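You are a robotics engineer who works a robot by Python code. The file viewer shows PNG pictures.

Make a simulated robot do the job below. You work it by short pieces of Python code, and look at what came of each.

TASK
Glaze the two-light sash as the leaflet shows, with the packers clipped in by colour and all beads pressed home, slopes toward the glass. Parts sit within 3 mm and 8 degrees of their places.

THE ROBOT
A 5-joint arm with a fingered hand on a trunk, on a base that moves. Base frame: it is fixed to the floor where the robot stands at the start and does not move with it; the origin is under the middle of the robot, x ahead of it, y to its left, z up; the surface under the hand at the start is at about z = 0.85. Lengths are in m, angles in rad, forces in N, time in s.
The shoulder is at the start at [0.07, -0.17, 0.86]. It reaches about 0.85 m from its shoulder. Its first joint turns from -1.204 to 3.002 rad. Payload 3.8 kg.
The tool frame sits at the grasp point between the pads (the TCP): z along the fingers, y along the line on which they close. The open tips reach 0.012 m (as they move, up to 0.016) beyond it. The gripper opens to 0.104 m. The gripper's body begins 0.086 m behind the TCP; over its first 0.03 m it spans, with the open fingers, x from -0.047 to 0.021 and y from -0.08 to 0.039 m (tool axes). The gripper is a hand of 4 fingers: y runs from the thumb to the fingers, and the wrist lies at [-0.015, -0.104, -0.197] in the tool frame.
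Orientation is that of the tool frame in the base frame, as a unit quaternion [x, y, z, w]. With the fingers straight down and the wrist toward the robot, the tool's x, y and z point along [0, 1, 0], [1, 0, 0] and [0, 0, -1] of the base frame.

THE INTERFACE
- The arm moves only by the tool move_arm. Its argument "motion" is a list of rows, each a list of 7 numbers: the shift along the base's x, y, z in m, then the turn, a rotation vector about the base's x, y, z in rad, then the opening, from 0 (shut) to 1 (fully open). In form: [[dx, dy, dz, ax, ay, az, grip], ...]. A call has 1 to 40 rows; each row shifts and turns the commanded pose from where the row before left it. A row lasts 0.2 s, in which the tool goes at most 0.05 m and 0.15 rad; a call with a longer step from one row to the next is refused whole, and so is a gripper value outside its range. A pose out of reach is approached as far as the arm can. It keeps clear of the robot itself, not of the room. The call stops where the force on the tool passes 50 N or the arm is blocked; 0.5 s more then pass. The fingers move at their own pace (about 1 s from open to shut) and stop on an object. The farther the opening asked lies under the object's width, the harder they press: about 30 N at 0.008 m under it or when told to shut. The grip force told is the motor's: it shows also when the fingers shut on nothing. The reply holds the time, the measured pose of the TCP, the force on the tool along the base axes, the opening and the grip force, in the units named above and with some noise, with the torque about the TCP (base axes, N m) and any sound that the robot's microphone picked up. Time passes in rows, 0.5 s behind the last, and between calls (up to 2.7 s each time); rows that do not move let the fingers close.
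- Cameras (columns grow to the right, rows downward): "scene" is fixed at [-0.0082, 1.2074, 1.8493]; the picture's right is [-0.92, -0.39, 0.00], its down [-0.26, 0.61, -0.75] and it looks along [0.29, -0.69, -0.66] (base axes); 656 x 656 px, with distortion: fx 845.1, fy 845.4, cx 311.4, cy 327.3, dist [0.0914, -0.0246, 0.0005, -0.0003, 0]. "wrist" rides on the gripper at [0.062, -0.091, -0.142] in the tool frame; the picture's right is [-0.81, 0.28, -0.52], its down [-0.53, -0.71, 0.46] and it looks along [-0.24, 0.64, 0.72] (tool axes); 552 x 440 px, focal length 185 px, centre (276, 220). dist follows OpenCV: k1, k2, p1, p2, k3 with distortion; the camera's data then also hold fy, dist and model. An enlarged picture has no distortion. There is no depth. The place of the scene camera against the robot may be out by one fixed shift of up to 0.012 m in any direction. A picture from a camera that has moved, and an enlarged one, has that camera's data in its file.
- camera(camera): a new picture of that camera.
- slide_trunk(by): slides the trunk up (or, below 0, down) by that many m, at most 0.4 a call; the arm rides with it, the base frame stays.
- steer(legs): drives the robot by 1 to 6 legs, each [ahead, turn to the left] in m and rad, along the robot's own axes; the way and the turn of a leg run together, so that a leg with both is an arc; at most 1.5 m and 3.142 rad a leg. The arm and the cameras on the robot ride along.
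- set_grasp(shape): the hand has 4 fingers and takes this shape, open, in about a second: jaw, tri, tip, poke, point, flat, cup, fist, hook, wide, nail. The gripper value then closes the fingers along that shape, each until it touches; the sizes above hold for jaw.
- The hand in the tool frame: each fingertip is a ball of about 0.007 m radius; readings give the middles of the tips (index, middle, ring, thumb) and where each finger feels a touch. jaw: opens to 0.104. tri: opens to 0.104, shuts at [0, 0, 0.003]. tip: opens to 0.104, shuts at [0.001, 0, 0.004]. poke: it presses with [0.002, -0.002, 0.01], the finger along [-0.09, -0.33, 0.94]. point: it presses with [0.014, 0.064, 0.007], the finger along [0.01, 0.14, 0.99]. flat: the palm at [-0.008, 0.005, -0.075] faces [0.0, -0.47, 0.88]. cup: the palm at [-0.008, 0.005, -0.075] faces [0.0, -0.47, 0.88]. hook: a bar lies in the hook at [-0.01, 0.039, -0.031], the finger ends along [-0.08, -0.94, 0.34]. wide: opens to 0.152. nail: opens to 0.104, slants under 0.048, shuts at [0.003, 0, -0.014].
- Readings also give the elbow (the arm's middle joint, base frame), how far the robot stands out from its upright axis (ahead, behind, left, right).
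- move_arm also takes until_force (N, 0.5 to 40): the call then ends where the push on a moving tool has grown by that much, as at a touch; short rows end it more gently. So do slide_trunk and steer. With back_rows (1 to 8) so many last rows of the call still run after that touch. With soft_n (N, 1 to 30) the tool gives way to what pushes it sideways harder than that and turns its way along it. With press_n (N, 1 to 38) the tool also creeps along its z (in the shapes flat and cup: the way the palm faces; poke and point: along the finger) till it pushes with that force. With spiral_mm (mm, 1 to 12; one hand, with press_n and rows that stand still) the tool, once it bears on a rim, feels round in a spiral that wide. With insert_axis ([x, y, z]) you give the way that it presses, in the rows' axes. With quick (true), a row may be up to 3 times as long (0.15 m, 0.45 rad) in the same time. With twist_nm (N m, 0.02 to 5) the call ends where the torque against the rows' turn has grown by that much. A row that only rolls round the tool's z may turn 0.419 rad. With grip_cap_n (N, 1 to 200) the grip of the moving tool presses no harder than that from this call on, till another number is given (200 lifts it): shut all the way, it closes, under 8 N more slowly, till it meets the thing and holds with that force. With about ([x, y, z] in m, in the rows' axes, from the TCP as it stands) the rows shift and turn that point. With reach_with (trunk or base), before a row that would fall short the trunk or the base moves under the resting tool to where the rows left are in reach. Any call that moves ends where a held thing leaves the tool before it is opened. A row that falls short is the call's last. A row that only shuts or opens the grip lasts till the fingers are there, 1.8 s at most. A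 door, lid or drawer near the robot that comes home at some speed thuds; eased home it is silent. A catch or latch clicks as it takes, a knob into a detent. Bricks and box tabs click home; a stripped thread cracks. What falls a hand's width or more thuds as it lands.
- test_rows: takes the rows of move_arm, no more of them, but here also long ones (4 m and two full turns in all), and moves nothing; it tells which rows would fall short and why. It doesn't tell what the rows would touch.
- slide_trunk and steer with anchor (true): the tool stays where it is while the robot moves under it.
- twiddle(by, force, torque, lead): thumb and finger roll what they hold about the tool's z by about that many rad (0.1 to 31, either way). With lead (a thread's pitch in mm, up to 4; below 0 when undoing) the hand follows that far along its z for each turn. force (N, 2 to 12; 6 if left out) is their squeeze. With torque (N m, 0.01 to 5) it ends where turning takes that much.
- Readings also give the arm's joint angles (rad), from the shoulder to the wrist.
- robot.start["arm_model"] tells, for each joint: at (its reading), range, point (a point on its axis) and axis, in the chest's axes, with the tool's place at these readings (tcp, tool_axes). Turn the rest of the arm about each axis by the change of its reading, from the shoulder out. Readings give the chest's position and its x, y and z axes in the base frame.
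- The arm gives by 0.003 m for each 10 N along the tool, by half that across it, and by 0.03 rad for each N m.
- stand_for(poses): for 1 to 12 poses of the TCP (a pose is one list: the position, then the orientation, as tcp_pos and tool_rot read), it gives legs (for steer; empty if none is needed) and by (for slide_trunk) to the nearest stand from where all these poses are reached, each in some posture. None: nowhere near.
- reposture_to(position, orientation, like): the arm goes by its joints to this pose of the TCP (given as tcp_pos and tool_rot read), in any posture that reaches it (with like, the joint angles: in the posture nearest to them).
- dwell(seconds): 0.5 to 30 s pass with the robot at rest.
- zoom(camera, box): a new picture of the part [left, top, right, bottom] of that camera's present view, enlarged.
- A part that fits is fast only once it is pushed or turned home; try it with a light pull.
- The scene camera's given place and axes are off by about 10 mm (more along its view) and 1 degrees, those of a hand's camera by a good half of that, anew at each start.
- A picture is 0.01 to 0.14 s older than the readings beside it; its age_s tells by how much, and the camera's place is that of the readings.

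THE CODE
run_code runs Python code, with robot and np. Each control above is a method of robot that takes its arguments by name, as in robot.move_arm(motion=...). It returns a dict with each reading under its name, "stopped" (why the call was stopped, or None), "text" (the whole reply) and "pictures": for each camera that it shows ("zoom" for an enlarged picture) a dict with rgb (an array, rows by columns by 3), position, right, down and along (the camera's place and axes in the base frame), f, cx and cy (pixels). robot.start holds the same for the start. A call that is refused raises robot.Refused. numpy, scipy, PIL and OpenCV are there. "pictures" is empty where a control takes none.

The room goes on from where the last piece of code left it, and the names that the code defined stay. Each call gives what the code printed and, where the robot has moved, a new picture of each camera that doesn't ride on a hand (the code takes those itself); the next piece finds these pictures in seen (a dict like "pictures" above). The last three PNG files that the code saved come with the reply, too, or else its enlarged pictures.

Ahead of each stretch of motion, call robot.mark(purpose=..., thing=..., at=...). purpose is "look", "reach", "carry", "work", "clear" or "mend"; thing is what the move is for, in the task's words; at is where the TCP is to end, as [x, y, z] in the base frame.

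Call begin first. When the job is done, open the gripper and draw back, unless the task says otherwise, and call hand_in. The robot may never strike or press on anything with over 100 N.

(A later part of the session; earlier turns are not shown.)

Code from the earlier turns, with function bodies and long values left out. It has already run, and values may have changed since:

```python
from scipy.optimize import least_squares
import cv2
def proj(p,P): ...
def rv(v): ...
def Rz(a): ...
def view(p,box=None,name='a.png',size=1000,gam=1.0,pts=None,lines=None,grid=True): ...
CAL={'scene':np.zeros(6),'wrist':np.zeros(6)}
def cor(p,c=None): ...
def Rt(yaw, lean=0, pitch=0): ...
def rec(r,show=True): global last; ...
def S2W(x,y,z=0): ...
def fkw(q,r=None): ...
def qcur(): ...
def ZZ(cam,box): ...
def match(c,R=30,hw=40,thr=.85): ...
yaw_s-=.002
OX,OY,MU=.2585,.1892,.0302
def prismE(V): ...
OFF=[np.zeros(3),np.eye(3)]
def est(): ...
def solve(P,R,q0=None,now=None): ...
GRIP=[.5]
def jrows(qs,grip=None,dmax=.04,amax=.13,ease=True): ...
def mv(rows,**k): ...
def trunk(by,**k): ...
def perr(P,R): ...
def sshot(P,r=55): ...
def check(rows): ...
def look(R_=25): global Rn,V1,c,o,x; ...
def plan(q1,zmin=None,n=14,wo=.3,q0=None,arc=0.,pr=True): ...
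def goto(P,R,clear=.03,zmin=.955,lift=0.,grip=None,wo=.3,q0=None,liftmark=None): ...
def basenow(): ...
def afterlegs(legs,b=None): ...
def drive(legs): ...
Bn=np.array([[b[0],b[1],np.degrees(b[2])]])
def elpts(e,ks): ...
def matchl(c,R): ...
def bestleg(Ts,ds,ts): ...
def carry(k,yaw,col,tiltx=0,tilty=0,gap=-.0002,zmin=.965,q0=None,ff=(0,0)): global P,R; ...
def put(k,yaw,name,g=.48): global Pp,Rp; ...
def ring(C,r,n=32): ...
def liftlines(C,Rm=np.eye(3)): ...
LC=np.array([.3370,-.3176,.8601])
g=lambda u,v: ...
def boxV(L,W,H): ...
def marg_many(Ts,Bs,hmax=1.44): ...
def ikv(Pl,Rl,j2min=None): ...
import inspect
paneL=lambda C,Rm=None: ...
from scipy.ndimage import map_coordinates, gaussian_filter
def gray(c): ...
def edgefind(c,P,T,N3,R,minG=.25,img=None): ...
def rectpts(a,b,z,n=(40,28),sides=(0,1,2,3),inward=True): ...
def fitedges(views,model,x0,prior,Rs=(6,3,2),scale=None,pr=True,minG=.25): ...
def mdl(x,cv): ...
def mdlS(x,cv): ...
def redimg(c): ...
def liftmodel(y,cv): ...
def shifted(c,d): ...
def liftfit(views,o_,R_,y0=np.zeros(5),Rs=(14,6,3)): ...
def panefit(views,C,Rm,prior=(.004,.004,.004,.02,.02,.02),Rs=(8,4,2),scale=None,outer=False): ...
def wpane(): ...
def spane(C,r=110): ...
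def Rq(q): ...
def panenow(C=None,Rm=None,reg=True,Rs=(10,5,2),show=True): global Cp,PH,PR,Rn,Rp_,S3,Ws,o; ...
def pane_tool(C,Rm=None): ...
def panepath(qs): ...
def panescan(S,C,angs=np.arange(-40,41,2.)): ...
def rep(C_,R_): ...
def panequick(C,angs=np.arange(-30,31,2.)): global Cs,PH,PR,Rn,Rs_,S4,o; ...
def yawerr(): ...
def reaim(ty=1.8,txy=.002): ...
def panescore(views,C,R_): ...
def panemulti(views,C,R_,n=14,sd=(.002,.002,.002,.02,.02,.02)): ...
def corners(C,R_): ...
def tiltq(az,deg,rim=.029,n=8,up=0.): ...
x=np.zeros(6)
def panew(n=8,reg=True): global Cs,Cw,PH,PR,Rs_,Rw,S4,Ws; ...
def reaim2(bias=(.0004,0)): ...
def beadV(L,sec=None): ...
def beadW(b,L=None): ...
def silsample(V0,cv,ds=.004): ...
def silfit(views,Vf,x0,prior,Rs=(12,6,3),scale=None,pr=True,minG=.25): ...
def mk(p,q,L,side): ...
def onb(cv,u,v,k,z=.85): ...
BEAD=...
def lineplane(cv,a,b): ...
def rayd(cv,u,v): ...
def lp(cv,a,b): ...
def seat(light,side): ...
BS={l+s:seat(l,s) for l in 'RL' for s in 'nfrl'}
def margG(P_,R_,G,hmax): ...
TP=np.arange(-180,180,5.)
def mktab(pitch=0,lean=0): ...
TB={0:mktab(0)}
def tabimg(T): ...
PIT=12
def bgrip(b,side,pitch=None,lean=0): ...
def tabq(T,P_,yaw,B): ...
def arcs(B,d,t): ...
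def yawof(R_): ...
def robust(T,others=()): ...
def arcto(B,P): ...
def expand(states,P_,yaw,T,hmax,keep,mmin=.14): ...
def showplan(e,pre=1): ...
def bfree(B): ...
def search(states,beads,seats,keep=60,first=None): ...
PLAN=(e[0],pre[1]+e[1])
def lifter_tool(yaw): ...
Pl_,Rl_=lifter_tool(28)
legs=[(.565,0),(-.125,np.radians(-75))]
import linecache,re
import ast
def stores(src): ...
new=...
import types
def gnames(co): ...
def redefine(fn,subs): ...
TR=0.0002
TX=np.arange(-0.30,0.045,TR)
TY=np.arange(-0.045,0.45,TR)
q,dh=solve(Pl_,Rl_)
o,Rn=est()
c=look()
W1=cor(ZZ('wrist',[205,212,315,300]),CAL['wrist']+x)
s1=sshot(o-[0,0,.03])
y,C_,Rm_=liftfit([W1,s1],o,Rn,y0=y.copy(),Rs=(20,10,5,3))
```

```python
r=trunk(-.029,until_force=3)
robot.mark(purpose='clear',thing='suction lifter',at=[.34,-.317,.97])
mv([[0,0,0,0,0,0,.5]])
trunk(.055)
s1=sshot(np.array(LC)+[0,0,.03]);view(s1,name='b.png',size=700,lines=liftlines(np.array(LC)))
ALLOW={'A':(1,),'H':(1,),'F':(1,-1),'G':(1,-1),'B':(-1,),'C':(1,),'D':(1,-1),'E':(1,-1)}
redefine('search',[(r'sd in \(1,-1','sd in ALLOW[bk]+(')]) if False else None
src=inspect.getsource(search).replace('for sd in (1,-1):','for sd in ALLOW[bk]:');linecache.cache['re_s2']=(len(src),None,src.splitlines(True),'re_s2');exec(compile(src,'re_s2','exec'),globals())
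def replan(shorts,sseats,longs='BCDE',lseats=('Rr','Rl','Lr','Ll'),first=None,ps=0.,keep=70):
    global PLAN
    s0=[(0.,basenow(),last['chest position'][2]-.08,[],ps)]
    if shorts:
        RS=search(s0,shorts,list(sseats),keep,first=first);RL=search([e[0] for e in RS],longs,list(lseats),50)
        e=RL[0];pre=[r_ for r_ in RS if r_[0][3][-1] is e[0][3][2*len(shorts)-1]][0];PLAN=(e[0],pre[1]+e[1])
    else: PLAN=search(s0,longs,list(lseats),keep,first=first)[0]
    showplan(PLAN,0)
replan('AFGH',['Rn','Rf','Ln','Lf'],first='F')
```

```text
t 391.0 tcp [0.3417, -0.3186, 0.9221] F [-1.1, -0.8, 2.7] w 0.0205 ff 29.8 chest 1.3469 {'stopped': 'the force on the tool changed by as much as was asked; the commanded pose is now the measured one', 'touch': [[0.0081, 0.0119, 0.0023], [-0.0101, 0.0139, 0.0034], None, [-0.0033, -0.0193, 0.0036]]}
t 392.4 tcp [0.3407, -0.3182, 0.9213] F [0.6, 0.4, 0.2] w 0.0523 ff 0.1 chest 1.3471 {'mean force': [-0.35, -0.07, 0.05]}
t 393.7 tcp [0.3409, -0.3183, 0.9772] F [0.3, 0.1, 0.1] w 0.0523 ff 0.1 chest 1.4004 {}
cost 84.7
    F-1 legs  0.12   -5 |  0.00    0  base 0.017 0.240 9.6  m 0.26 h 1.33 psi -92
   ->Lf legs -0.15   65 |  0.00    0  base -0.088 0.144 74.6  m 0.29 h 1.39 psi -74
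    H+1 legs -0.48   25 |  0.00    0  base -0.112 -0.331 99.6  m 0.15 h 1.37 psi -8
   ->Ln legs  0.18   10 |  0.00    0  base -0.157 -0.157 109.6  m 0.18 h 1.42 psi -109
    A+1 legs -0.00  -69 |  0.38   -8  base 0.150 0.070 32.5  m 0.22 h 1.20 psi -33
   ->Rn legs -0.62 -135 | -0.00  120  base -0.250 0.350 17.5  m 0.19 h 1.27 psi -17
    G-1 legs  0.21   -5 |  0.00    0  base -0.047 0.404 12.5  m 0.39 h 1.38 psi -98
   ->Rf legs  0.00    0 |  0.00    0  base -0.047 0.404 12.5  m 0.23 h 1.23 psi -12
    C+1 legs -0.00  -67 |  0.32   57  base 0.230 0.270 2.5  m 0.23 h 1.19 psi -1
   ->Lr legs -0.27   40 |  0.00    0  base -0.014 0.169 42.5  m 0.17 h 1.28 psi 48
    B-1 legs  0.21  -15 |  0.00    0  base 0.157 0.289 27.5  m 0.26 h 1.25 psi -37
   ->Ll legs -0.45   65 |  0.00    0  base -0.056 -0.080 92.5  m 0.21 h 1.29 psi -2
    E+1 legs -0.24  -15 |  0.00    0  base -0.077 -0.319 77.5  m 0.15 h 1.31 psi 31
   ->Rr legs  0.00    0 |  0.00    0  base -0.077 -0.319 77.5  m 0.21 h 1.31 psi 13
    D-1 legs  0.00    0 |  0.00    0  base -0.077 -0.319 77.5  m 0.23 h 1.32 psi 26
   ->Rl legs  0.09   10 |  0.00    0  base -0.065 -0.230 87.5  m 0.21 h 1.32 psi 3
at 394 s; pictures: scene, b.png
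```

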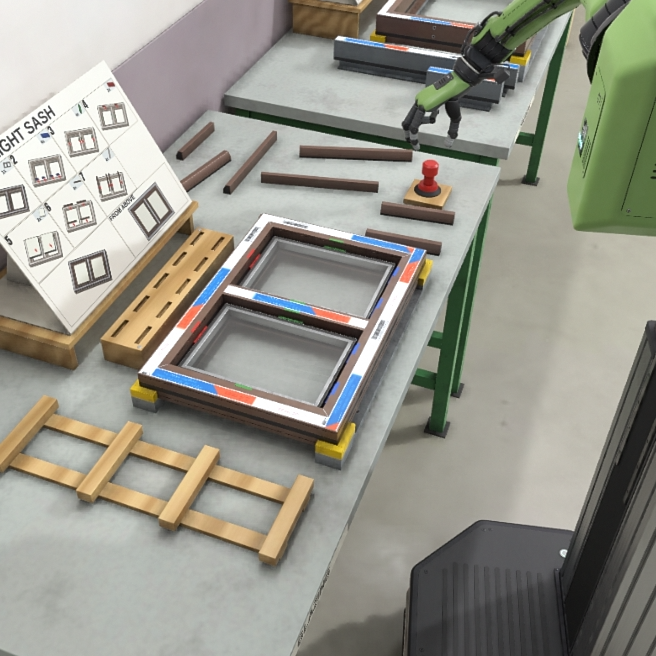

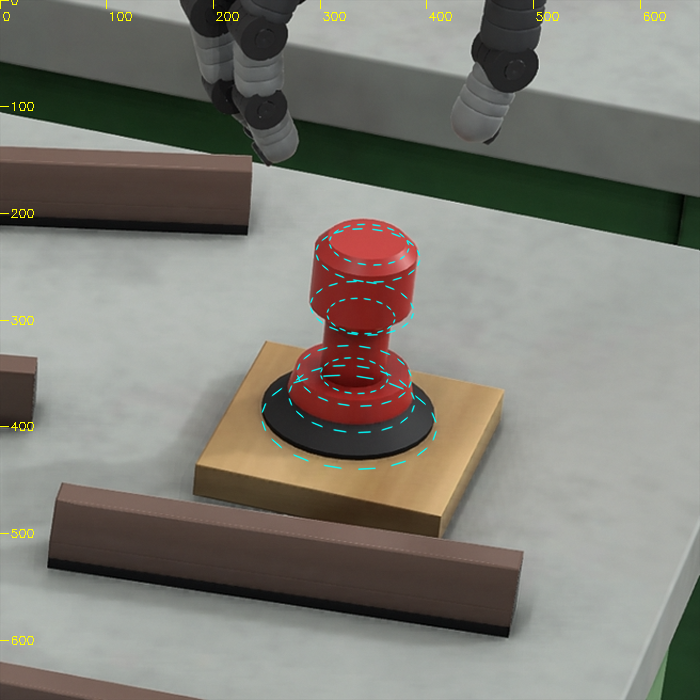

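```python
def handpts(g):
    a=.007+.052*g
    return np.array([[.008,a,.0036,.008],[-.009,a,.0036,.008],[0,-a,.0036,.008],[.008,a+.012,-.02,.01],[-.01,a+.014,-.02,.01],[.012,a*.6+.027,-.05,.011],[-.012,a*.6+.03,-.05,.011],[-.034,.03,-.055,.012],[-.025,-.005,-.066,.008],
      [0,-a-.012,-.028,.011],[0,-a*.6-.026,-.055,.017],[0,-.05,-.09,.022],[0,-.058,-.115,.024],[0,.02,-.095,.02],[.062,-.091,-.142,.025],[-.015,-.104,-.197,.045]])
def boxes(skip=()):
    B=[('bench',np.array([.58,.2,.8]),np.eye(3),[.37,.68,.05]),('wall',np.array([1.06,0,1.]),np.eye(3),[.1,2,1]),('lifter',np.array([.338,-.319,.895]),np.eye(3),[.018,.018,.036]),('block',np.array([.338,-.319,.858]),np.eye(3),[.043,.043,.012]),
       ('sash',S2W(-OX/2,OY+MU/2,-.034),Rz(yaw_s),[OX/2+.04,OY+MU/2+.04,.034]),('pstand',np.array([.662,.21,.874]),np.eye(3),[.04,.18,.024]),('ledge',np.array([.83,.21,.89]),np.eye(3),[.115,.23,.04]),
       ('leaflet',np.array([.83,.21,1.045]),rv([0,np.radians(30),0]),[.025,.215,.15])]
    B+=[('bead'+k,b['C']+b['R']@[.009,0,.011],b['R'],[.009,b['L']/2,.011]) for k,b in BEAD.items()]
    return [b for b in B if b[0] not in skip]
def clearance(T,g=.35,extra=None,skip=()):
    H=handpts(g)
    if extra is not None: H=np.vstack([H,extra])
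    W=np.array([p+H[:,:3]@R_.T for p,R_ in T]);best={}
    for n,C,Rm,hs in boxes(skip):
        d=np.abs((W-C)@Rm)-hs;d=np.linalg.norm(np.clip(d,0,None),axis=-1)+np.minimum(d.max(-1),0)-H[:,3];best[n]=d.min()
    return {k:round(float(v),3) for k,v in sorted(best.items(),key=lambda t:t[1])[:3]}
def dense(qs,dz=0.,q0=None):
    qs=[qcur() if q0 is None else q0]+list(qs);P=np.vstack([np.linspace(a,b,3,endpoint=False) for a,b in zip(qs[:-1],qs[1:])]+[qs[-1][None]]);return [(fkw(q)[0]+[0,0,dz],fkw(q)[1]) for q in P]
Pg,Rg=bgrip(BEAD['F'],-1);q,dh=solve(Pg,Rg);print(q,dh,qcur())
print(clearance([(Pg,Rg)],.33,skip=('beadF',)))
qs=plan(q,zmin=.97);rows,path=jrows(qs,grip=.33);print(len(rows),clearance(dense(qs),.5));print(np.round(path[::3],3));print(robot.test_rows(motion=rows)['text'][:300])
for k_,sd in (('G',-1),('H',1),('A',1),('B',-1),('C',1),('D',1),('D',-1),('E',1),('E',-1)): print(k_,sd,clearance([bgrip(BEAD[k_],sd)],.33,skip=('bead'+k_,'bench')))
```

```text
[-0.2981  0.8541  1.829  -1.7248  1.8751] -0.08469088465141662 [-0.946  1.506  1.04   0.726  1.354]
{'bench': -0.001, 'block': 0.014, 'lifter': 0.027}
plan: turn-off 8.7 deg, max tilt 17.1, zmin 0.952, step max 0.21 mean 0.18, side 0.080
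20 {'lifter': 0.026, 'beadF': 0.066, 'block': 0.079}
[[ 0.341 -0.316  0.976]
 [ 0.379 -0.306  0.97 ]
 [ 0.414 -0.292  0.969]
 [ 0.411 -0.277  0.97 ]
 [ 0.38  -0.265  0.97 ]
 [ 0.36  -0.257  0.974]
 [ 0.346 -0.242  0.967]]
every row is in reach
fingertips at the last pose, as now bent (base frame): [[0.346, -0.26, 0.956], [0.329, -0.262, 0.956], [0.306, -0.213, 1.007], [0.329, -0.196, 0.943]]
G -1 {'sash': 0.007, 'beadF': 0.062, 'block': 0.116}
H 1 {'sash': 0.006, 'pstand': 0.093, 'beadD': 0.11}
A 1 {'wall': 0.021, 'beadB': 0.046, 'beadC': 0.087}
B -1 {'beadC': 0.025, 'ledge': 0.057, 'leaflet': 0.062}
C 1 {'beadB': 0.023, 'beadD': 0.034, 'beadE': 0.074}
D 1 {'beadE': 0.081, 'sash': 0.099, 'beadH': 0.103}
D -1 {'beadE': 0.058, 'beadF': 0.134, 'beadC': 0.134}
E 1 {'beadD': 0.085, 'block': 0.132, 'lifter': 0.156}
E -1 {'beadD': 0.062, 'lifter': 0.117, 'block': 0.127}
at 394 s; pictures: scene
```

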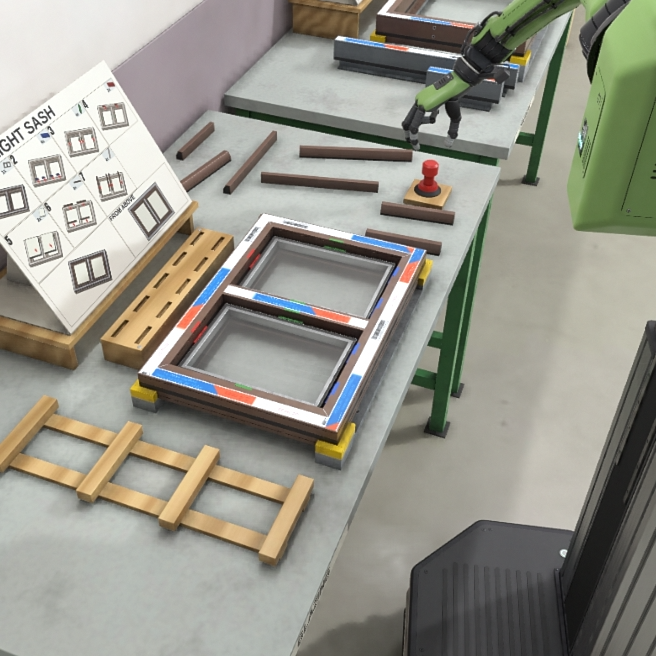

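```python
def bgrip(b,side,pitch=None,lean=0):
    pitch=PIT if pitch is None else pitch
    a=np.degrees(np.arctan2(b['R'][1,0],b['R'][0,0]));R_=Rt(a+(0 if side>0 else 180),lean,pitch)
    M=b['C']+b['R']@([.0058,0,.0180] if side>0 else [.0093,0,.0133]);return M-R_@np.array([-.0005,0,.0036]),R_
def wbead(L):
    bx=([165,165,295,269],[270,235,400,339]) if L<.2 else ([115,140,285,275],[265,230,435,365])
    return [cor(ZZ('wrist',b_),CAL['wrist']+x) for b_ in bx]
def showb(views,bs,names='bc',size=900,gam=.7,extra=[]):
    for v_,n in zip(views,names): view(v_,name=n+'.png',size=size,gam=gam,lines=[e for b_ in bs for e in prismE(beadW(b_))]+extra)
def benchfit(b,views):
    Vf=lambda xx:b['C']+xx[:3]+beadV(b['L'])@(Rz(xx[3])@b['R']).T
    xx=silfit(views,Vf,np.zeros(4),[.004,.004,.0007,.01],Rs=(16,8,4,2));print('bead seen off by',np.round(xx*1e3,1))
    return {'C':b['C']+xx[:3],'R':Rz(xx[3])@b['R'],'L':b['L']}
OPEN=.28
def over(P,R,g,extra=None,skip=(),need=.015,clear=.03,zmin=.96,wo=.3,dmax=.04,amax=.13,q0=None):
    """raise the trunk only as far as the swing needs, then swing to the posture over P"""
    q,dh=solve(P,R,q0=q0);up=max(0,dh+clear);z0=fkw(qcur())[0][2]
    while True:
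        qs=plan(q,zmin=zmin-up,wo=wo,pr=False);cl=clearance(dense(qs,up),max(g,GRIP[0]) if extra is None else .15,extra,skip)
        if min(cl.values())>=need or up>.3: break
        up+=max(need-min(cl.values()),.005)
    print('up %.3f'%up,cl,'max tilt %.0f'%max(np.degrees(np.arccos(-t[1][2,2])) for t in dense(qs)));assert last['chest position'][2]+up<1.4875 and min(cl.values())>=need
    if up>.004: trunk(up)
    rows,path=jrows(qs,grip=g,dmax=dmax,amax=amax);check(rows);r=mv(rows);assert r['stopped'] is None
def approach_bead(bk,sd,pitch=None):
    global Pg,Rg,Bw,Wb
    b=BEAD[bk];Pg,Rg=bgrip(b,sd,pitch)
    robot.mark(purpose='reach',thing=('short' if b['L']<.2 else 'long')+' bead',at=[float(v) for v in Pg])
    over(Pg,Rg,OPEN)
    o_,R_=est()
    if o_[2]-Pg[2]>.04: trunk(Pg[2]+.028-o_[2])
    seebead(bk,sd,pitch)
def seebead(bk,sd,pitch=None):
    global Pg,Rg,Bw,Wb,x,o,Rn
    x=np.zeros(6);OFF[0]=np.zeros(3);OFF[1]=np.eye(3);b=BEAD[bk];Wb=wbead(b['L']);Bw=benchfit(b,Wb);Pg,Rg=bgrip(Bw,sd,pitch);o,Rn=perr(Pg,Rg);print('in bead axes',np.round(b['R'].T@(o-Pg)*1e3,1))
    showb(Wb,[Bw])
approach_bead('F',-1)
```

```text
up 0.000 {'lifter': 0.016, 'beadF': 0.066, 'block': 0.073} max tilt 16
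t 398.1 tcp [0.333, -0.2287, 0.9534] F [0.0, -0.2, 0.4] w 0.0292 ff 0.0 chest 1.4036 {}
t 399.3 tcp [0.3332, -0.2292, 0.8946] F [-0.8, 0.2, 0.5] w 0.0292 ff 0.0 chest 1.3438 {}
inliers [23, 16] of [38, 24] sd [0.05 0.1  0.13 1.  ]
bead seen off by [-1.6  0.9 -0.2  1.6]
err mm [-0.9292 -0.0416 26.3866] deg [ 0.2186  0.3544 -0.0731]
in bead axes [ 0.1  0.9 26.4]
at 399 s; pictures: scene, b.png, c.png
```

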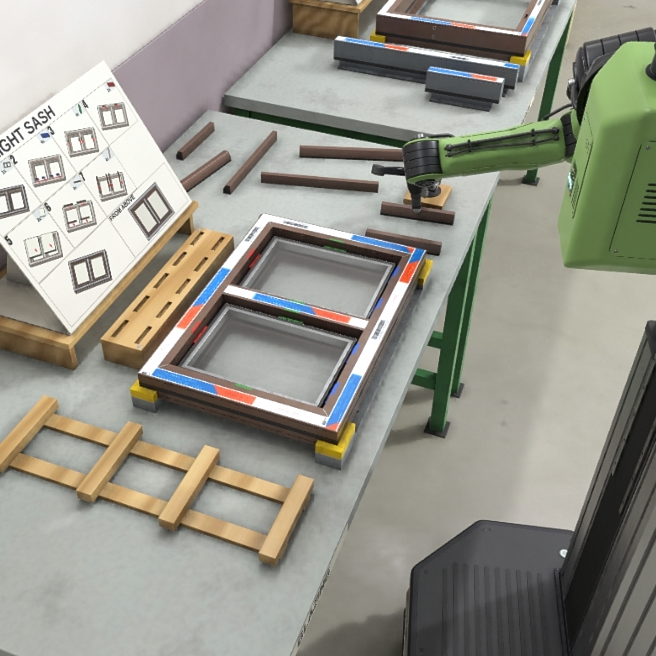

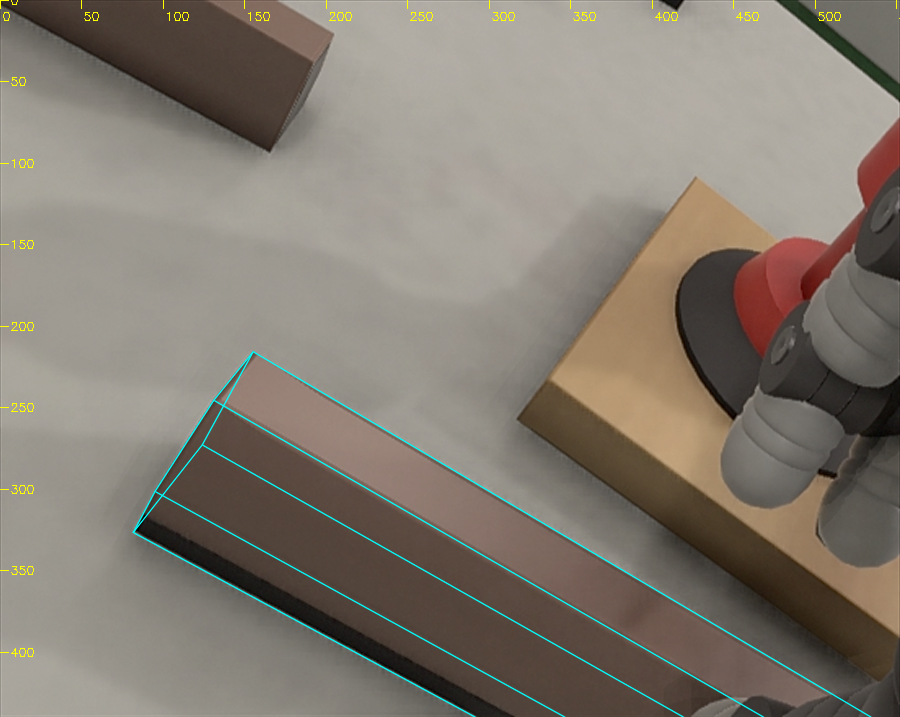

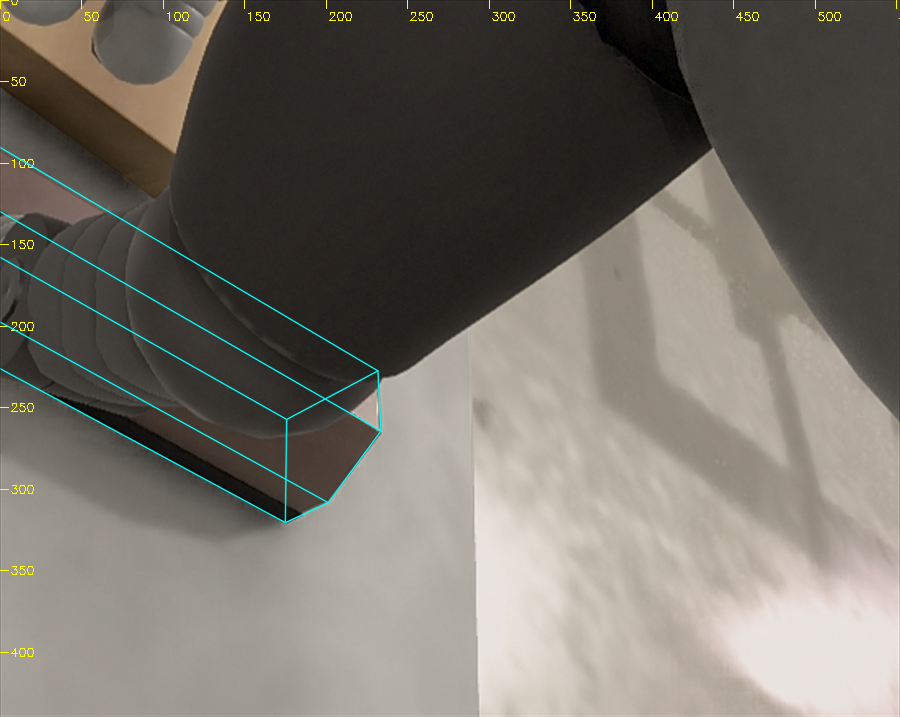

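```python
def handfit(views=None,prior=(.002,.003,.002,.03,.12,.03),Rs=(16,8,4,2),scene=True,show=True):
    """bead pose in the hand from the wrist camera (and the scene camera)"""
    global BH,BR,Bn,Wb,o,Rn
    o,Rn=est();b={'C':o+Rn@BH,'R':Rn@BR,'L':BL};Wb=views or wbead(BL);piv=np.array([.008,0,.014])
    def pose(xx): R_=b['R']@rv(xx[3:6]);return b['C']+b['R']@(piv+xx[:3])-R_@piv,R_
    def Vf(xx): C,R_=pose(xx);return C+beadV(BL)@R_.T
    xx=silfit(Wb,Vf,np.zeros(6),prior,Rs=Rs);C,R_=pose(xx);Bn={'C':C,'R':R_,'L':BL};BH,BR=Rn.T@(C-o),Rn.T@R_
    print('in hand moved mm',np.round(xx[:3]*1e3,1),'deg (tip, roll, yaw)',np.round(np.degrees(xx[3:]),1))
    if show:
        showb(Wb,[Bn])
        if scene: showb([sshot(C,55 if BL<.2 else 90)],[Bn],'a')
def grab(bk,cap=12,lift=.045):
    global BH,BR,BL
    r=trunk(Pg[2]-o[2],until_force=3)
    r=mv([[0,0,0,0,0,0,0.]],grip_cap_n=cap);print(r['fingertips'])
    o_,R_=est();BH,BR,BL=R_.T@(Bw['C']-o_),R_.T@Bw['R'],Bw['L'];DONE.append(bk);BEAD0[bk]=BEAD.pop(bk)
    robot.mark(purpose='carry',thing=('short' if BL<.2 else 'long')+' bead',at=[float(v) for v in bgrip(BS[SEATK],SIDE)[0]])
    r=trunk(lift);print(r['fingertips']);handfit()
DONE=[];BEAD0={};SEATK='Lf';SIDE=-1
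grab('F',lift=.09)
```

```text
t 401.4 tcp [0.3335, -0.2283, 0.8658] F [-0.1, 0.1, 0.6] w 0.0292 ff 0.1 chest 1.3186 {}
t 402.6 tcp [0.3335, -0.2282, 0.8658] F [1.1, 0.8, 0.0] w 0.0148 ff 12.1 chest 1.3186 {'mean force': [0.02, -0.13, 0.59], 'touch': [[0.0095, 0.0069, 0.0022], [-0.0085, 0.0073, 0.003], None, [0.0003, -0.0109, 0.0045]]}
[[0.0089, 0.0122, 0.0046], [-0.009, 0.0123, 0.004], [-0.0248, -0.0073, -0.0577], [0.0002, -0.0171, 0.0027]]
t 404.2 tcp [0.3342, -0.229, 0.9553] F [0.4, -0.3, -0.1] w 0.012 ff 12.0 chest 1.4068 {'touch': [[0.0081, 0.0054, 0.0047], [-0.0096, 0.0049, 0.0037], None, [0.0001, -0.0096, 0.0045]]}
[[0.0082, 0.0105, 0.002], [-0.009, 0.01, 0.0026], [-0.025, -0.0049, -0.0653], [-0.0004, -0.0153, 0.0038]]
inliers [20, 11] of [24, 16] sd [ 0.56  0.12  0.44  7.53 62.85  6.57]
in hand moved mm [1.4 0.4 1.4] deg (tip, roll, yaw) [-0.1 -4.5 -0.2]
at 404 s; pictures: scene, b.png, c.png, a.png
```

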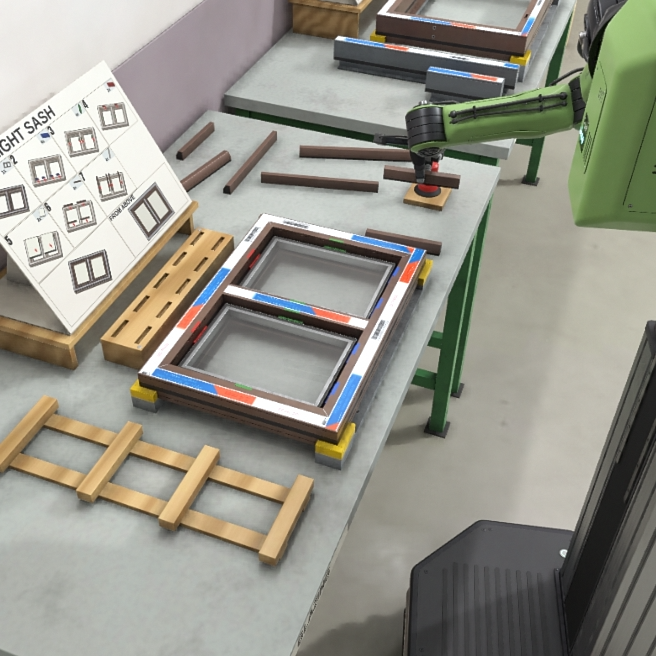

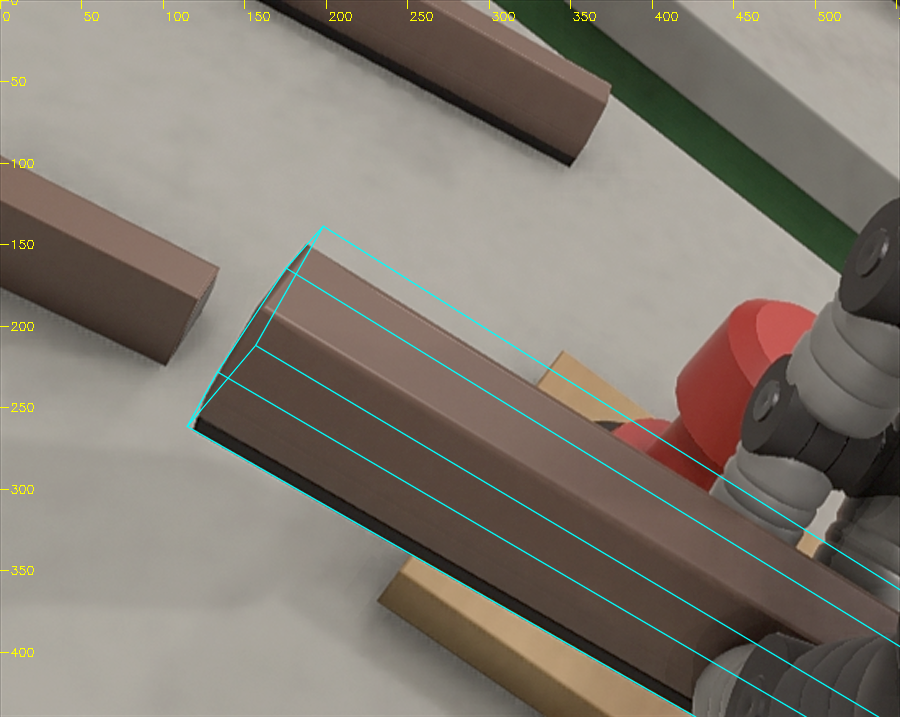

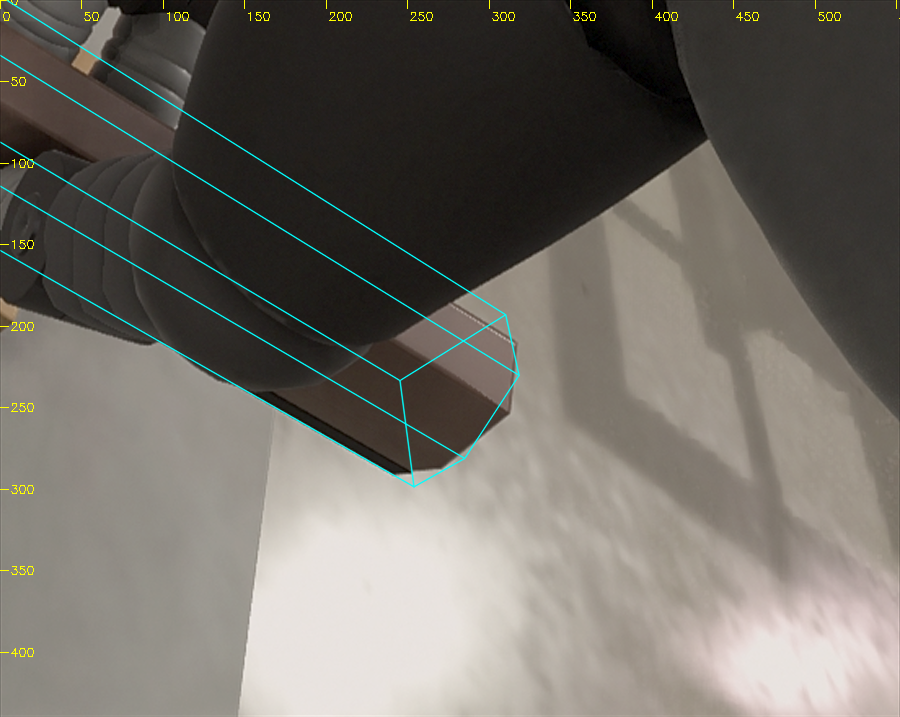

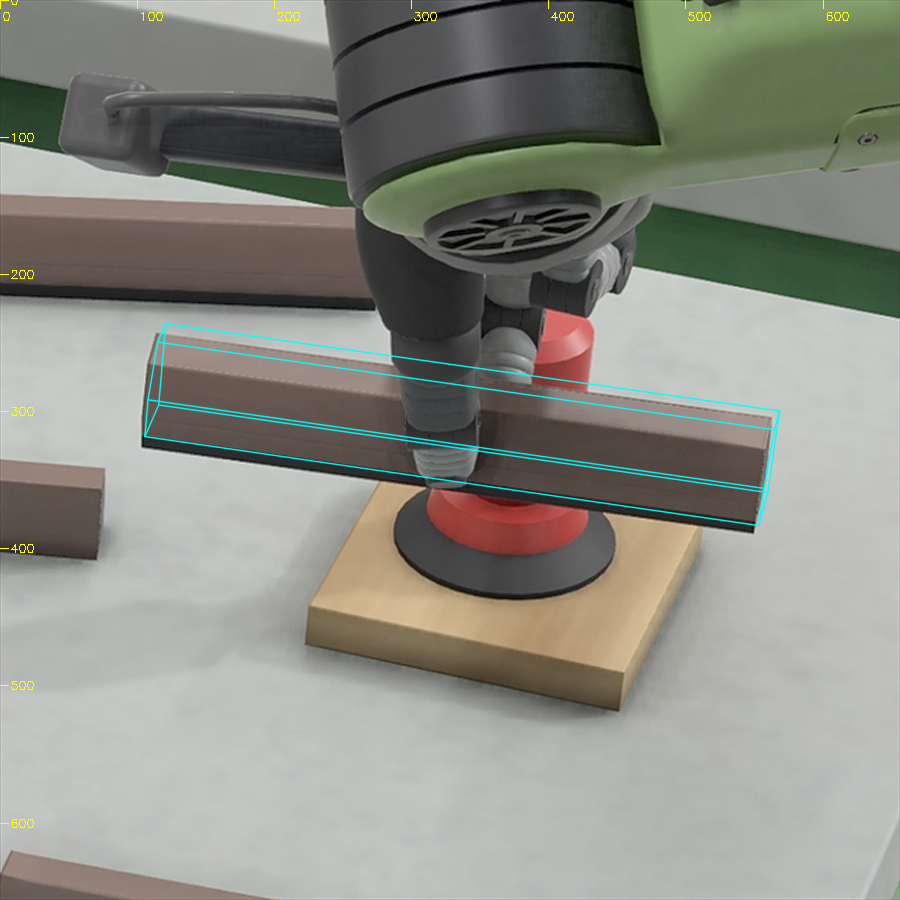

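```python
def occl(P,cv,o_,R_,g=.12):
    H=handpts(g);ch=[(2,9),(9,10),(10,11),(11,12),(0,3),(3,5),(1,4),(4,6),(5,13),(6,13),(12,15)];S=np.vstack([H[a]*(1-t)+H[b]*t for a,b in ch for t in np.linspace(0,1,5)]+[H[7],H[14]+[0,0,0,-.025]])
    W=o_+S[:,:3]@R_.T-cv['position'];D=P-cv['position'];L=np.linalg.norm(D,axis=1);D=D/L[:,None];t=D@W.T;d2=(W*W).sum(1)[None]-t*t
    return ((d2<(S[:,3]+.001)**2)&(t<L[:,None])&(t>.03)).any(1)
def beadsamples(C,R_,L,cv,o_,Rt_):
    """local sample points, tangents, bright-side hints, kind (0 silhouette, 1 top/slope or top/flat edge, 2 gasket edge)"""
    V=beadV(L);a,b,t=silsample(C+V@R_.T,cv,.003);P=V[a]*(1-t)+V[b]*t;T=V[b]-V[a];T/=np.linalg.norm(T,axis=1,keepdims=True);e=R_.T@(cv['position']-C)
    N=np.cross(T,P-e);N/=np.linalg.norm(N,axis=1,keepdims=True);N*=np.sign((N*(P-V.mean(0))).sum(1))[:,None];K=np.zeros(len(P),int)
    v=np.linspace(-L/2+.004,L/2-.004,30);ex=[]
    if (e-[.0105,0,.022])@[.848,0,.53]>.02 and e[2]>.04: ex.append((.0105,.022,[-1,0,.3],1))
    if e[0]<-.02 and e[2]>.04: ex.append((0,.022,[1,0,.3],1))
    if e[0]>.04: ex.append((.018,.0036,[0,0,1],2))
    for u,w,n,k in ex: P=np.vstack([P,np.c_[0*v+u,v,0*v+w]]);T=np.vstack([T,np.tile([0,1.,0],(30,1))]);N=np.vstack([N,np.tile(n,(30,1))]);K=np.r_[K,[k]*30]
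    u=~occl(C+P@R_.T,cv,o_,Rt_) if o_ is not None else np.ones(len(P),bool)
    return P[u],T[u],N[u],K[u]
def colgrad(cv,P,T,N,R_,signed):
    """nearest strong colour edge along the picture normal"""
    if '_c' not in cv: cv['_c']=gaussian_filter(np.sqrt(cv['rgb'].astype(np.float32)),(.7,.7,0))
    G=cv['_c'];uv=proj(cv,P);t=proj(cv,P+T*1e-4)-uv;t/=np.linalg.norm(t,axis=1,keepdims=True);n=np.c_[t[:,1],-t[:,0]];n*=np.sign(((proj(cv,P+N*1e-4)-uv)*n).sum(1))[:,None]
    ks=np.arange(-R_,R_+.01,.5);pts=(uv[:,None]+ks[None,:,None]*n[:,None]-.5);H,W=G.shape[:2];ok=(pts[...,0].min(1)>3)&(pts[...,0].max(1)<W-4)&(pts[...,1].min(1)>3)&(pts[...,1].max(1)<H-4)&((P-cv['position'])@cv['along']>.02)
    v=np.mean([cv2.remap(G,(pts[...,0]+s*t[:,0:1]).astype(np.float32),(pts[...,1]+s*t[:,1:2]).astype(np.float32),cv2.INTER_LINEAR) for s in (-2,-1,0,1,2)],0)
    d=np.gradient(v,.5,axis=1);g=np.linalg.norm(d,axis=2)/1.73*np.where(signed[:,None],d.sum(2)>0,1)
    i=np.argmax(np.minimum(g,.6)*(1-.5*(ks/R_)**2)+.02*g,1);ii=np.clip(i[:,None]+np.arange(-3,4),0,len(ks)-1);i=ii[np.arange(len(i)),np.argmax(np.take_along_axis(g,ii,1),1)]
    gm=g[np.arange(len(g)),i];w=np.clip(g-gm[:,None]*.5,0,None)*(np.abs(np.arange(len(ks))[None]-i[:,None])<=4);k=(w*ks).sum(1)/(w.sum(1)+1e-9)
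    return ok&(gm>.08)&(i>0)&(i<len(ks)-1),uv+k[:,None]*n,n,gm,ok
PIV=np.array([.008,0,.014])
def beadfit(views,b,prior,hand,x0=np.zeros(6),Rs=(14,7,4,2.5),wts=None):
    def pose(xx): R_=b['R']@rv(xx[3:6]);return b['C']+b['R']@(PIV+xx[:3])-R_@PIV,R_
    xx=np.array(x0,float);prior=np.array(prior);wts=wts or [1]*len(views)
    for R_ in Rs:
        C,Rm=pose(xx);O=[]
        for cv in views:
            P,T,N,K=beadsamples(C,Rm,b['L'],cv,*hand)
            if not len(P): O.append(None);continue
            ok,uv,n,gm,vis=colgrad(cv,C+P@Rm.T,T@Rm.T,N@Rm.T,R_,K>0);O.append((P[ok],uv[ok],n[ok],gm[ok],vis.sum()))
        def res(xx,raw=False):
            C,Rm=pose(xx);r=[] if raw else [xx/prior]
            for cv,ob,w in zip(views,O,wts):
                if ob is None or not len(ob[0]): continue
                z=((proj(cv,C+ob[0]@Rm.T)-ob[1])*ob[2]).sum(1)
                if raw: r.append(np.exp(-z*z/2)*np.minimum(ob[3]/.25,1))
                else: z=z/max(R_/4,.6);r.append(np.sign(z)*np.sqrt(np.log1p(z*z))*.6*w*np.sqrt(np.minimum(ob[3]/.25,1)))
            return np.concatenate(r) if r else np.zeros(1)
        s=least_squares(res,xx,x_scale=prior,max_nfev=25);xx=s.x
    C,Rm=pose(xx);return res(xx,True).sum()-.5*((xx/prior)**2).sum(),xx,{'C':C,'R':Rm,'L':b['L']},sum(ob[4] for ob in O if ob is not None),np.sqrt(np.diag(np.linalg.inv(s.jac.T@s.jac)))
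def beadmulti(views,b,prior,hand,starts,**k):
    out=sorted([beadfit(views,b,prior,hand,x0,**k) for x0 in starts],key=lambda t:-t[0]);s_=out[0]
    print('score %.0f of %d (next %s) moved mm'%(s_[0],s_[3],[int(t[0]) for t in out[1:5]]),np.round(s_[1][:3]*1e3,1),'deg (tip, roll, yaw)',np.round(np.degrees(s_[1][3:]),1),'sd',np.round(s_[4]*[1e3,1e3,1e3,57,57,57],2));return s_[2]
def rollstarts(rs,n=2,sd=(.001,.001,.001,.01,0,.01)):
    rng=np.random.default_rng(1);return [np.array([0,0,0,0,np.radians(r_),0])+rng.normal(size=6)*sd*(i>0) for r_ in rs for i in range(n)]
o,Rn=est();b0_={'C':o+Rn@BH,'R':Rn@BR@rv([0,np.radians(4.5),0]),'L':BL};Wb=wbead(BL)
Bn=beadmulti(Wb,b0_,(.003,.003,.003,.03,.5,.03),(o,Rn),rollstarts((0,10,20,30)))
Sb=sshot(Bn['C']);Bs_=beadmulti([Sb],Bn,(.002,.002,.002,.03,.2,.03),(o,Rn),rollstarts((-5,0,5)))
showb(Wb,[Bn]);showb([Sb],[Bs_],'a');print(np.degrees(np.arcsin(-Bn['R'][2,0])),np.degrees(np.arcsin(-Bs_['R'][2,0])))
print('tips in bead frame',np.round((o+np.array(last['fingertips'])@Rn.T-Bn['C'])@Bn['R']*1e3,1))
```

```text
score 66 of 78 (next [65, 65, 65, 65]) moved mm [-1.6 -0.4 -3.2] deg (tip, roll, yaw) [ 1.  14.9 -0.6] sd [0.56 0.1  0.57 0.53 0.41 0.41]
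score 106 of 130 (next [105, 105, 105, 105]) moved mm [ 1.  -0.9  1.6] deg (tip, roll, yaw) [-0.6  1.8  0.4] sd [1.05 0.2  1.08 0.82 0.51 0.78]
14.828142268256299 16.665126839481122
tips in bead frame [[-3.3 -7.7 17.3]
 [-3.   9.5 16.5]
 [ 8.2 26.5 84.9]
 [22.4  1.2 16.8]]
at 404 s; pictures: b.png, c.png, a.png
```

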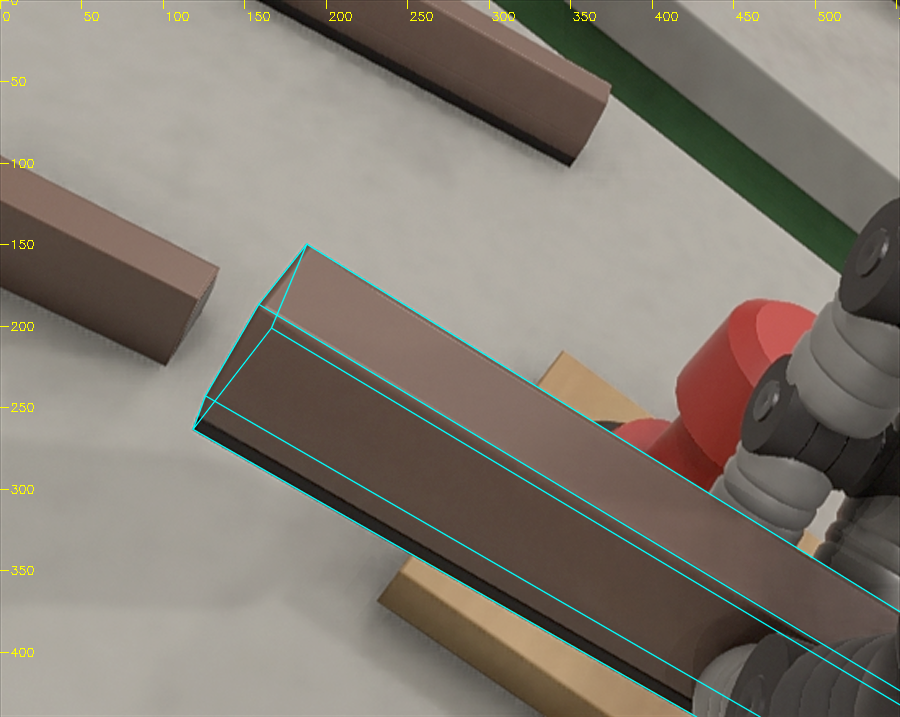

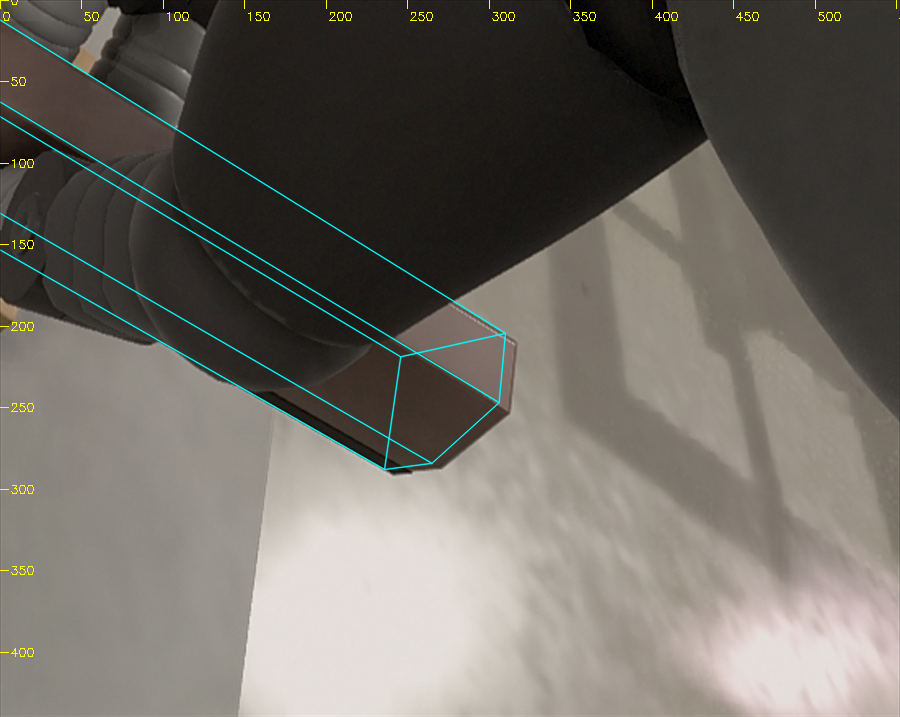

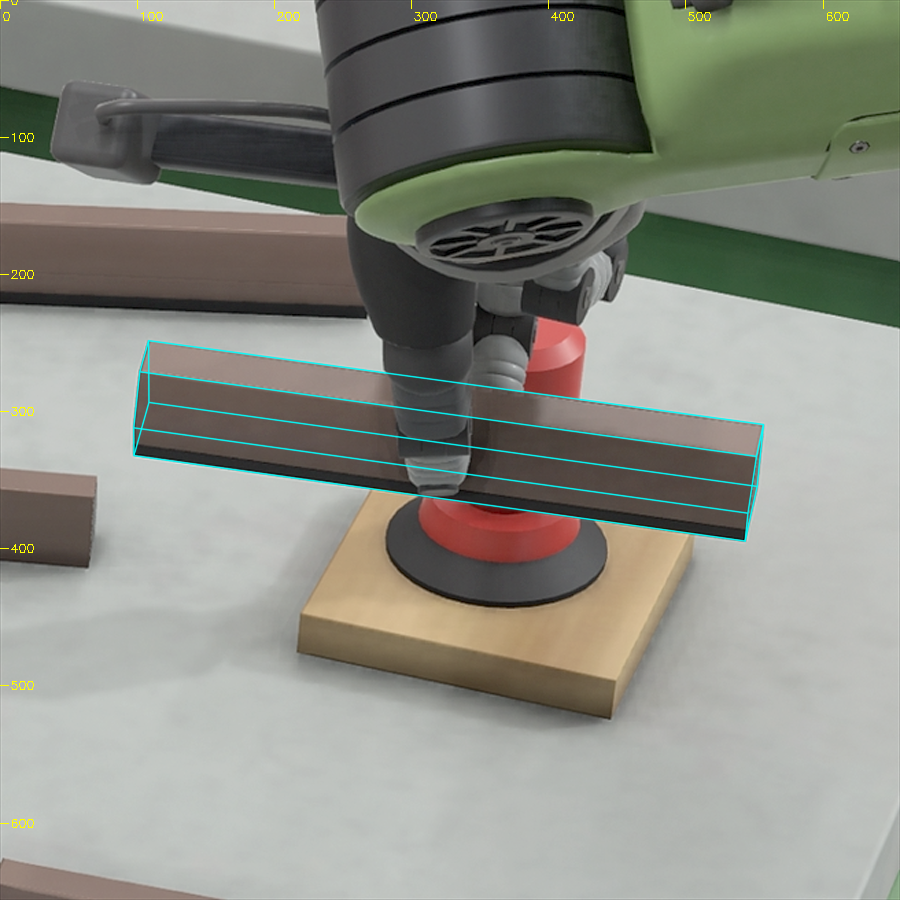

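```python
def occl(P,cv,o_,R_,g=.12):
    H=handpts(g);H[9:13,3]=[.009,.0135,.016,.018];ch=[(2,9),(9,10),(10,11),(11,12),(0,3),(3,5),(1,4),(4,6),(5,13),(6,13),(12,15)];S=np.vstack([H[a]*(1-t)+H[b]*t for a,b in ch for t in np.linspace(0,1,5)]+[H[7]])
    W=o_+S[:,:3]@R_.T-cv['position'];D=P-cv['position'];L=np.linalg.norm(D,axis=1);D=D/L[:,None];t=D@W.T;d2=(W*W).sum(1)[None]-t*t
    return ((d2<(S[:,3])**2)&(t<L[:,None])&(t>.03)).any(1)
Bn=beadmulti(Wb,Bn,(.003,.003,.003,.03,.2,.03),(o,Rn),rollstarts((-3,0,3),3,sd=(.0015,.001,.0015,.015,0,.015)))
P_=beadsamples(Bn['C'],Bn['R'],BL,Wb[1],o,Rn)[0];view(Wb[1],name='c.png',size=900,gam=.7,lines=prismE(beadW(Bn)),pts=list(Bn['C']+P_@Bn['R'].T));showb(Wb[:1],[Bn],'b')
BH,BR=Rn.T@(Bn['C']-o),Rn.T@Bn['R'];print(np.round(BR,3),BH)
TB[-3]=mktab(-3);TS0=robust(TB[-3],[TB[0]]);TS0[0][:,:,((QP:=TP)<-25)&(TP>-70)]=-1
for st in ('Rf','Lf'):
    P_,R_=bgrip(BS[st],-1,-3);S_=expand([(0.,basenow(),1.33,[],-97.)],P_,yawof(R_),TS0,1.42,6,.12)
    for s in S_: L_,_,B,m_,h_,ps=s[3][-1];print(st,'cost %.1f'%s[0],np.round(L_*[1,57.3,1,57.3],2),np.round(B*[1,1,57.3],3),'m %.2f h %.2f psi %.0f'%(m_,h_,ps))
```

```text
score 68 of 82 (next [67, 67, 67, 67]) moved mm [-0.1 -0.  -0.1] deg (tip, roll, yaw) [ 0.1 -0.1 -0. ] sd [0.4  0.11 0.7  0.58 0.41 0.34]
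[[ 0.012 -1.     0.013]
 [-0.999 -0.012 -0.051]
 [ 0.051 -0.013 -0.999]] [0.0004 0.008  0.0195]
Rf cost 9.5 [ -0.    38.44   0.31 -35.58] [ 0.15   0.39  17.501] m 0.13 h 1.39 psi -17
Rf cost 10.6 [ -0.    58.69   0.44 -70.83] [0.23 0.47 2.5 ] m 0.16 h 1.39 psi -2
Rf cost 10.8 [ -0.    65.99   0.42 -78.14] [0.19 0.47 2.5 ] m 0.15 h 1.36 psi -2
Rf cost 10.8 [ -0.    69.48   0.35 -66.62] [ 0.11   0.47  17.501] m 0.14 h 1.41 psi -17
Rf cost 11.0 [ -0.    73.49   0.43 -93.14] [ 0.19  0.47 -5.  ] m 0.17 h 1.31 psi 6
Rf cost 11.1 [ -0.    74.52   0.39 -86.66] [0.15 0.47 2.5 ] m 0.14 h 1.34 psi -2
at 404 s; pictures: c.png, b.png
```

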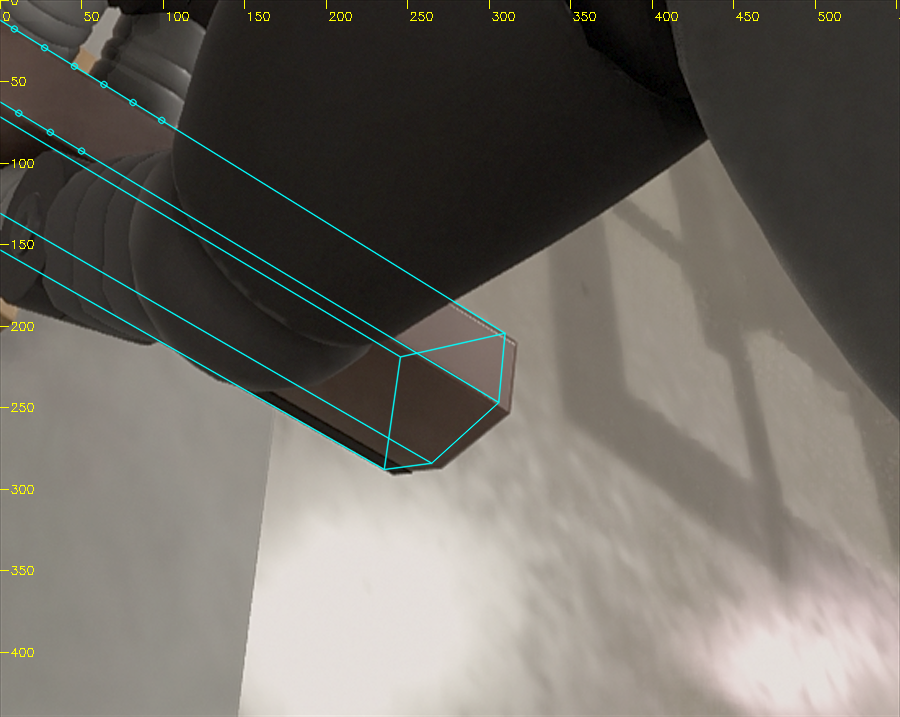

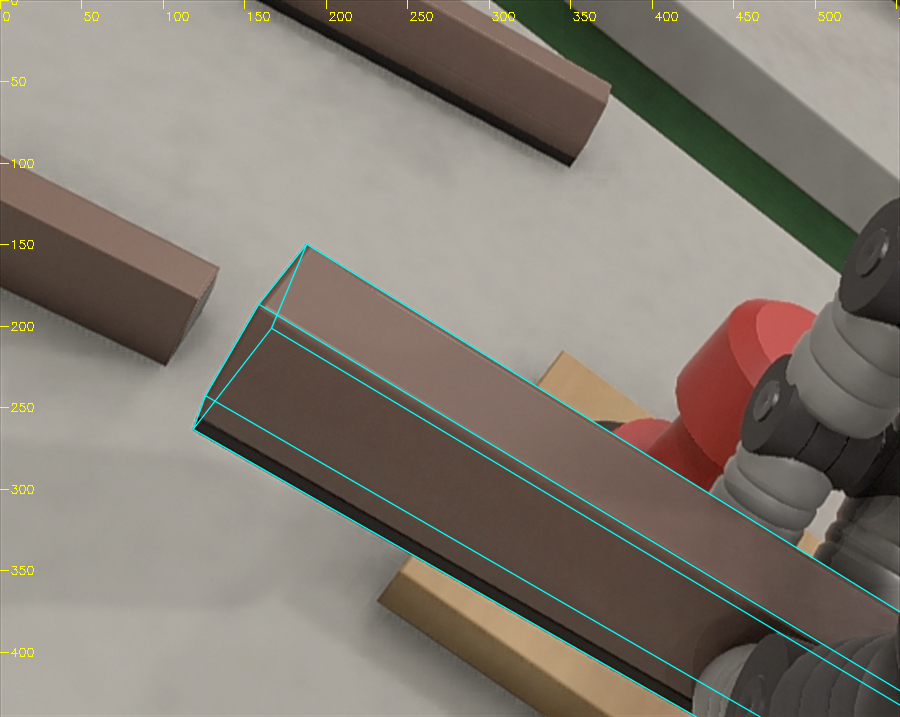

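```python
from matplotlib.path import Path as MPath
```

```text
Traceback (most recent call last):
  File "code177", line 1, in <module>
    from matplotlib.path import Path as MPath
ModuleNotFoundError: No module named 'matplotlib'
at 404 s; pictures: none, as the robot has not moved
```

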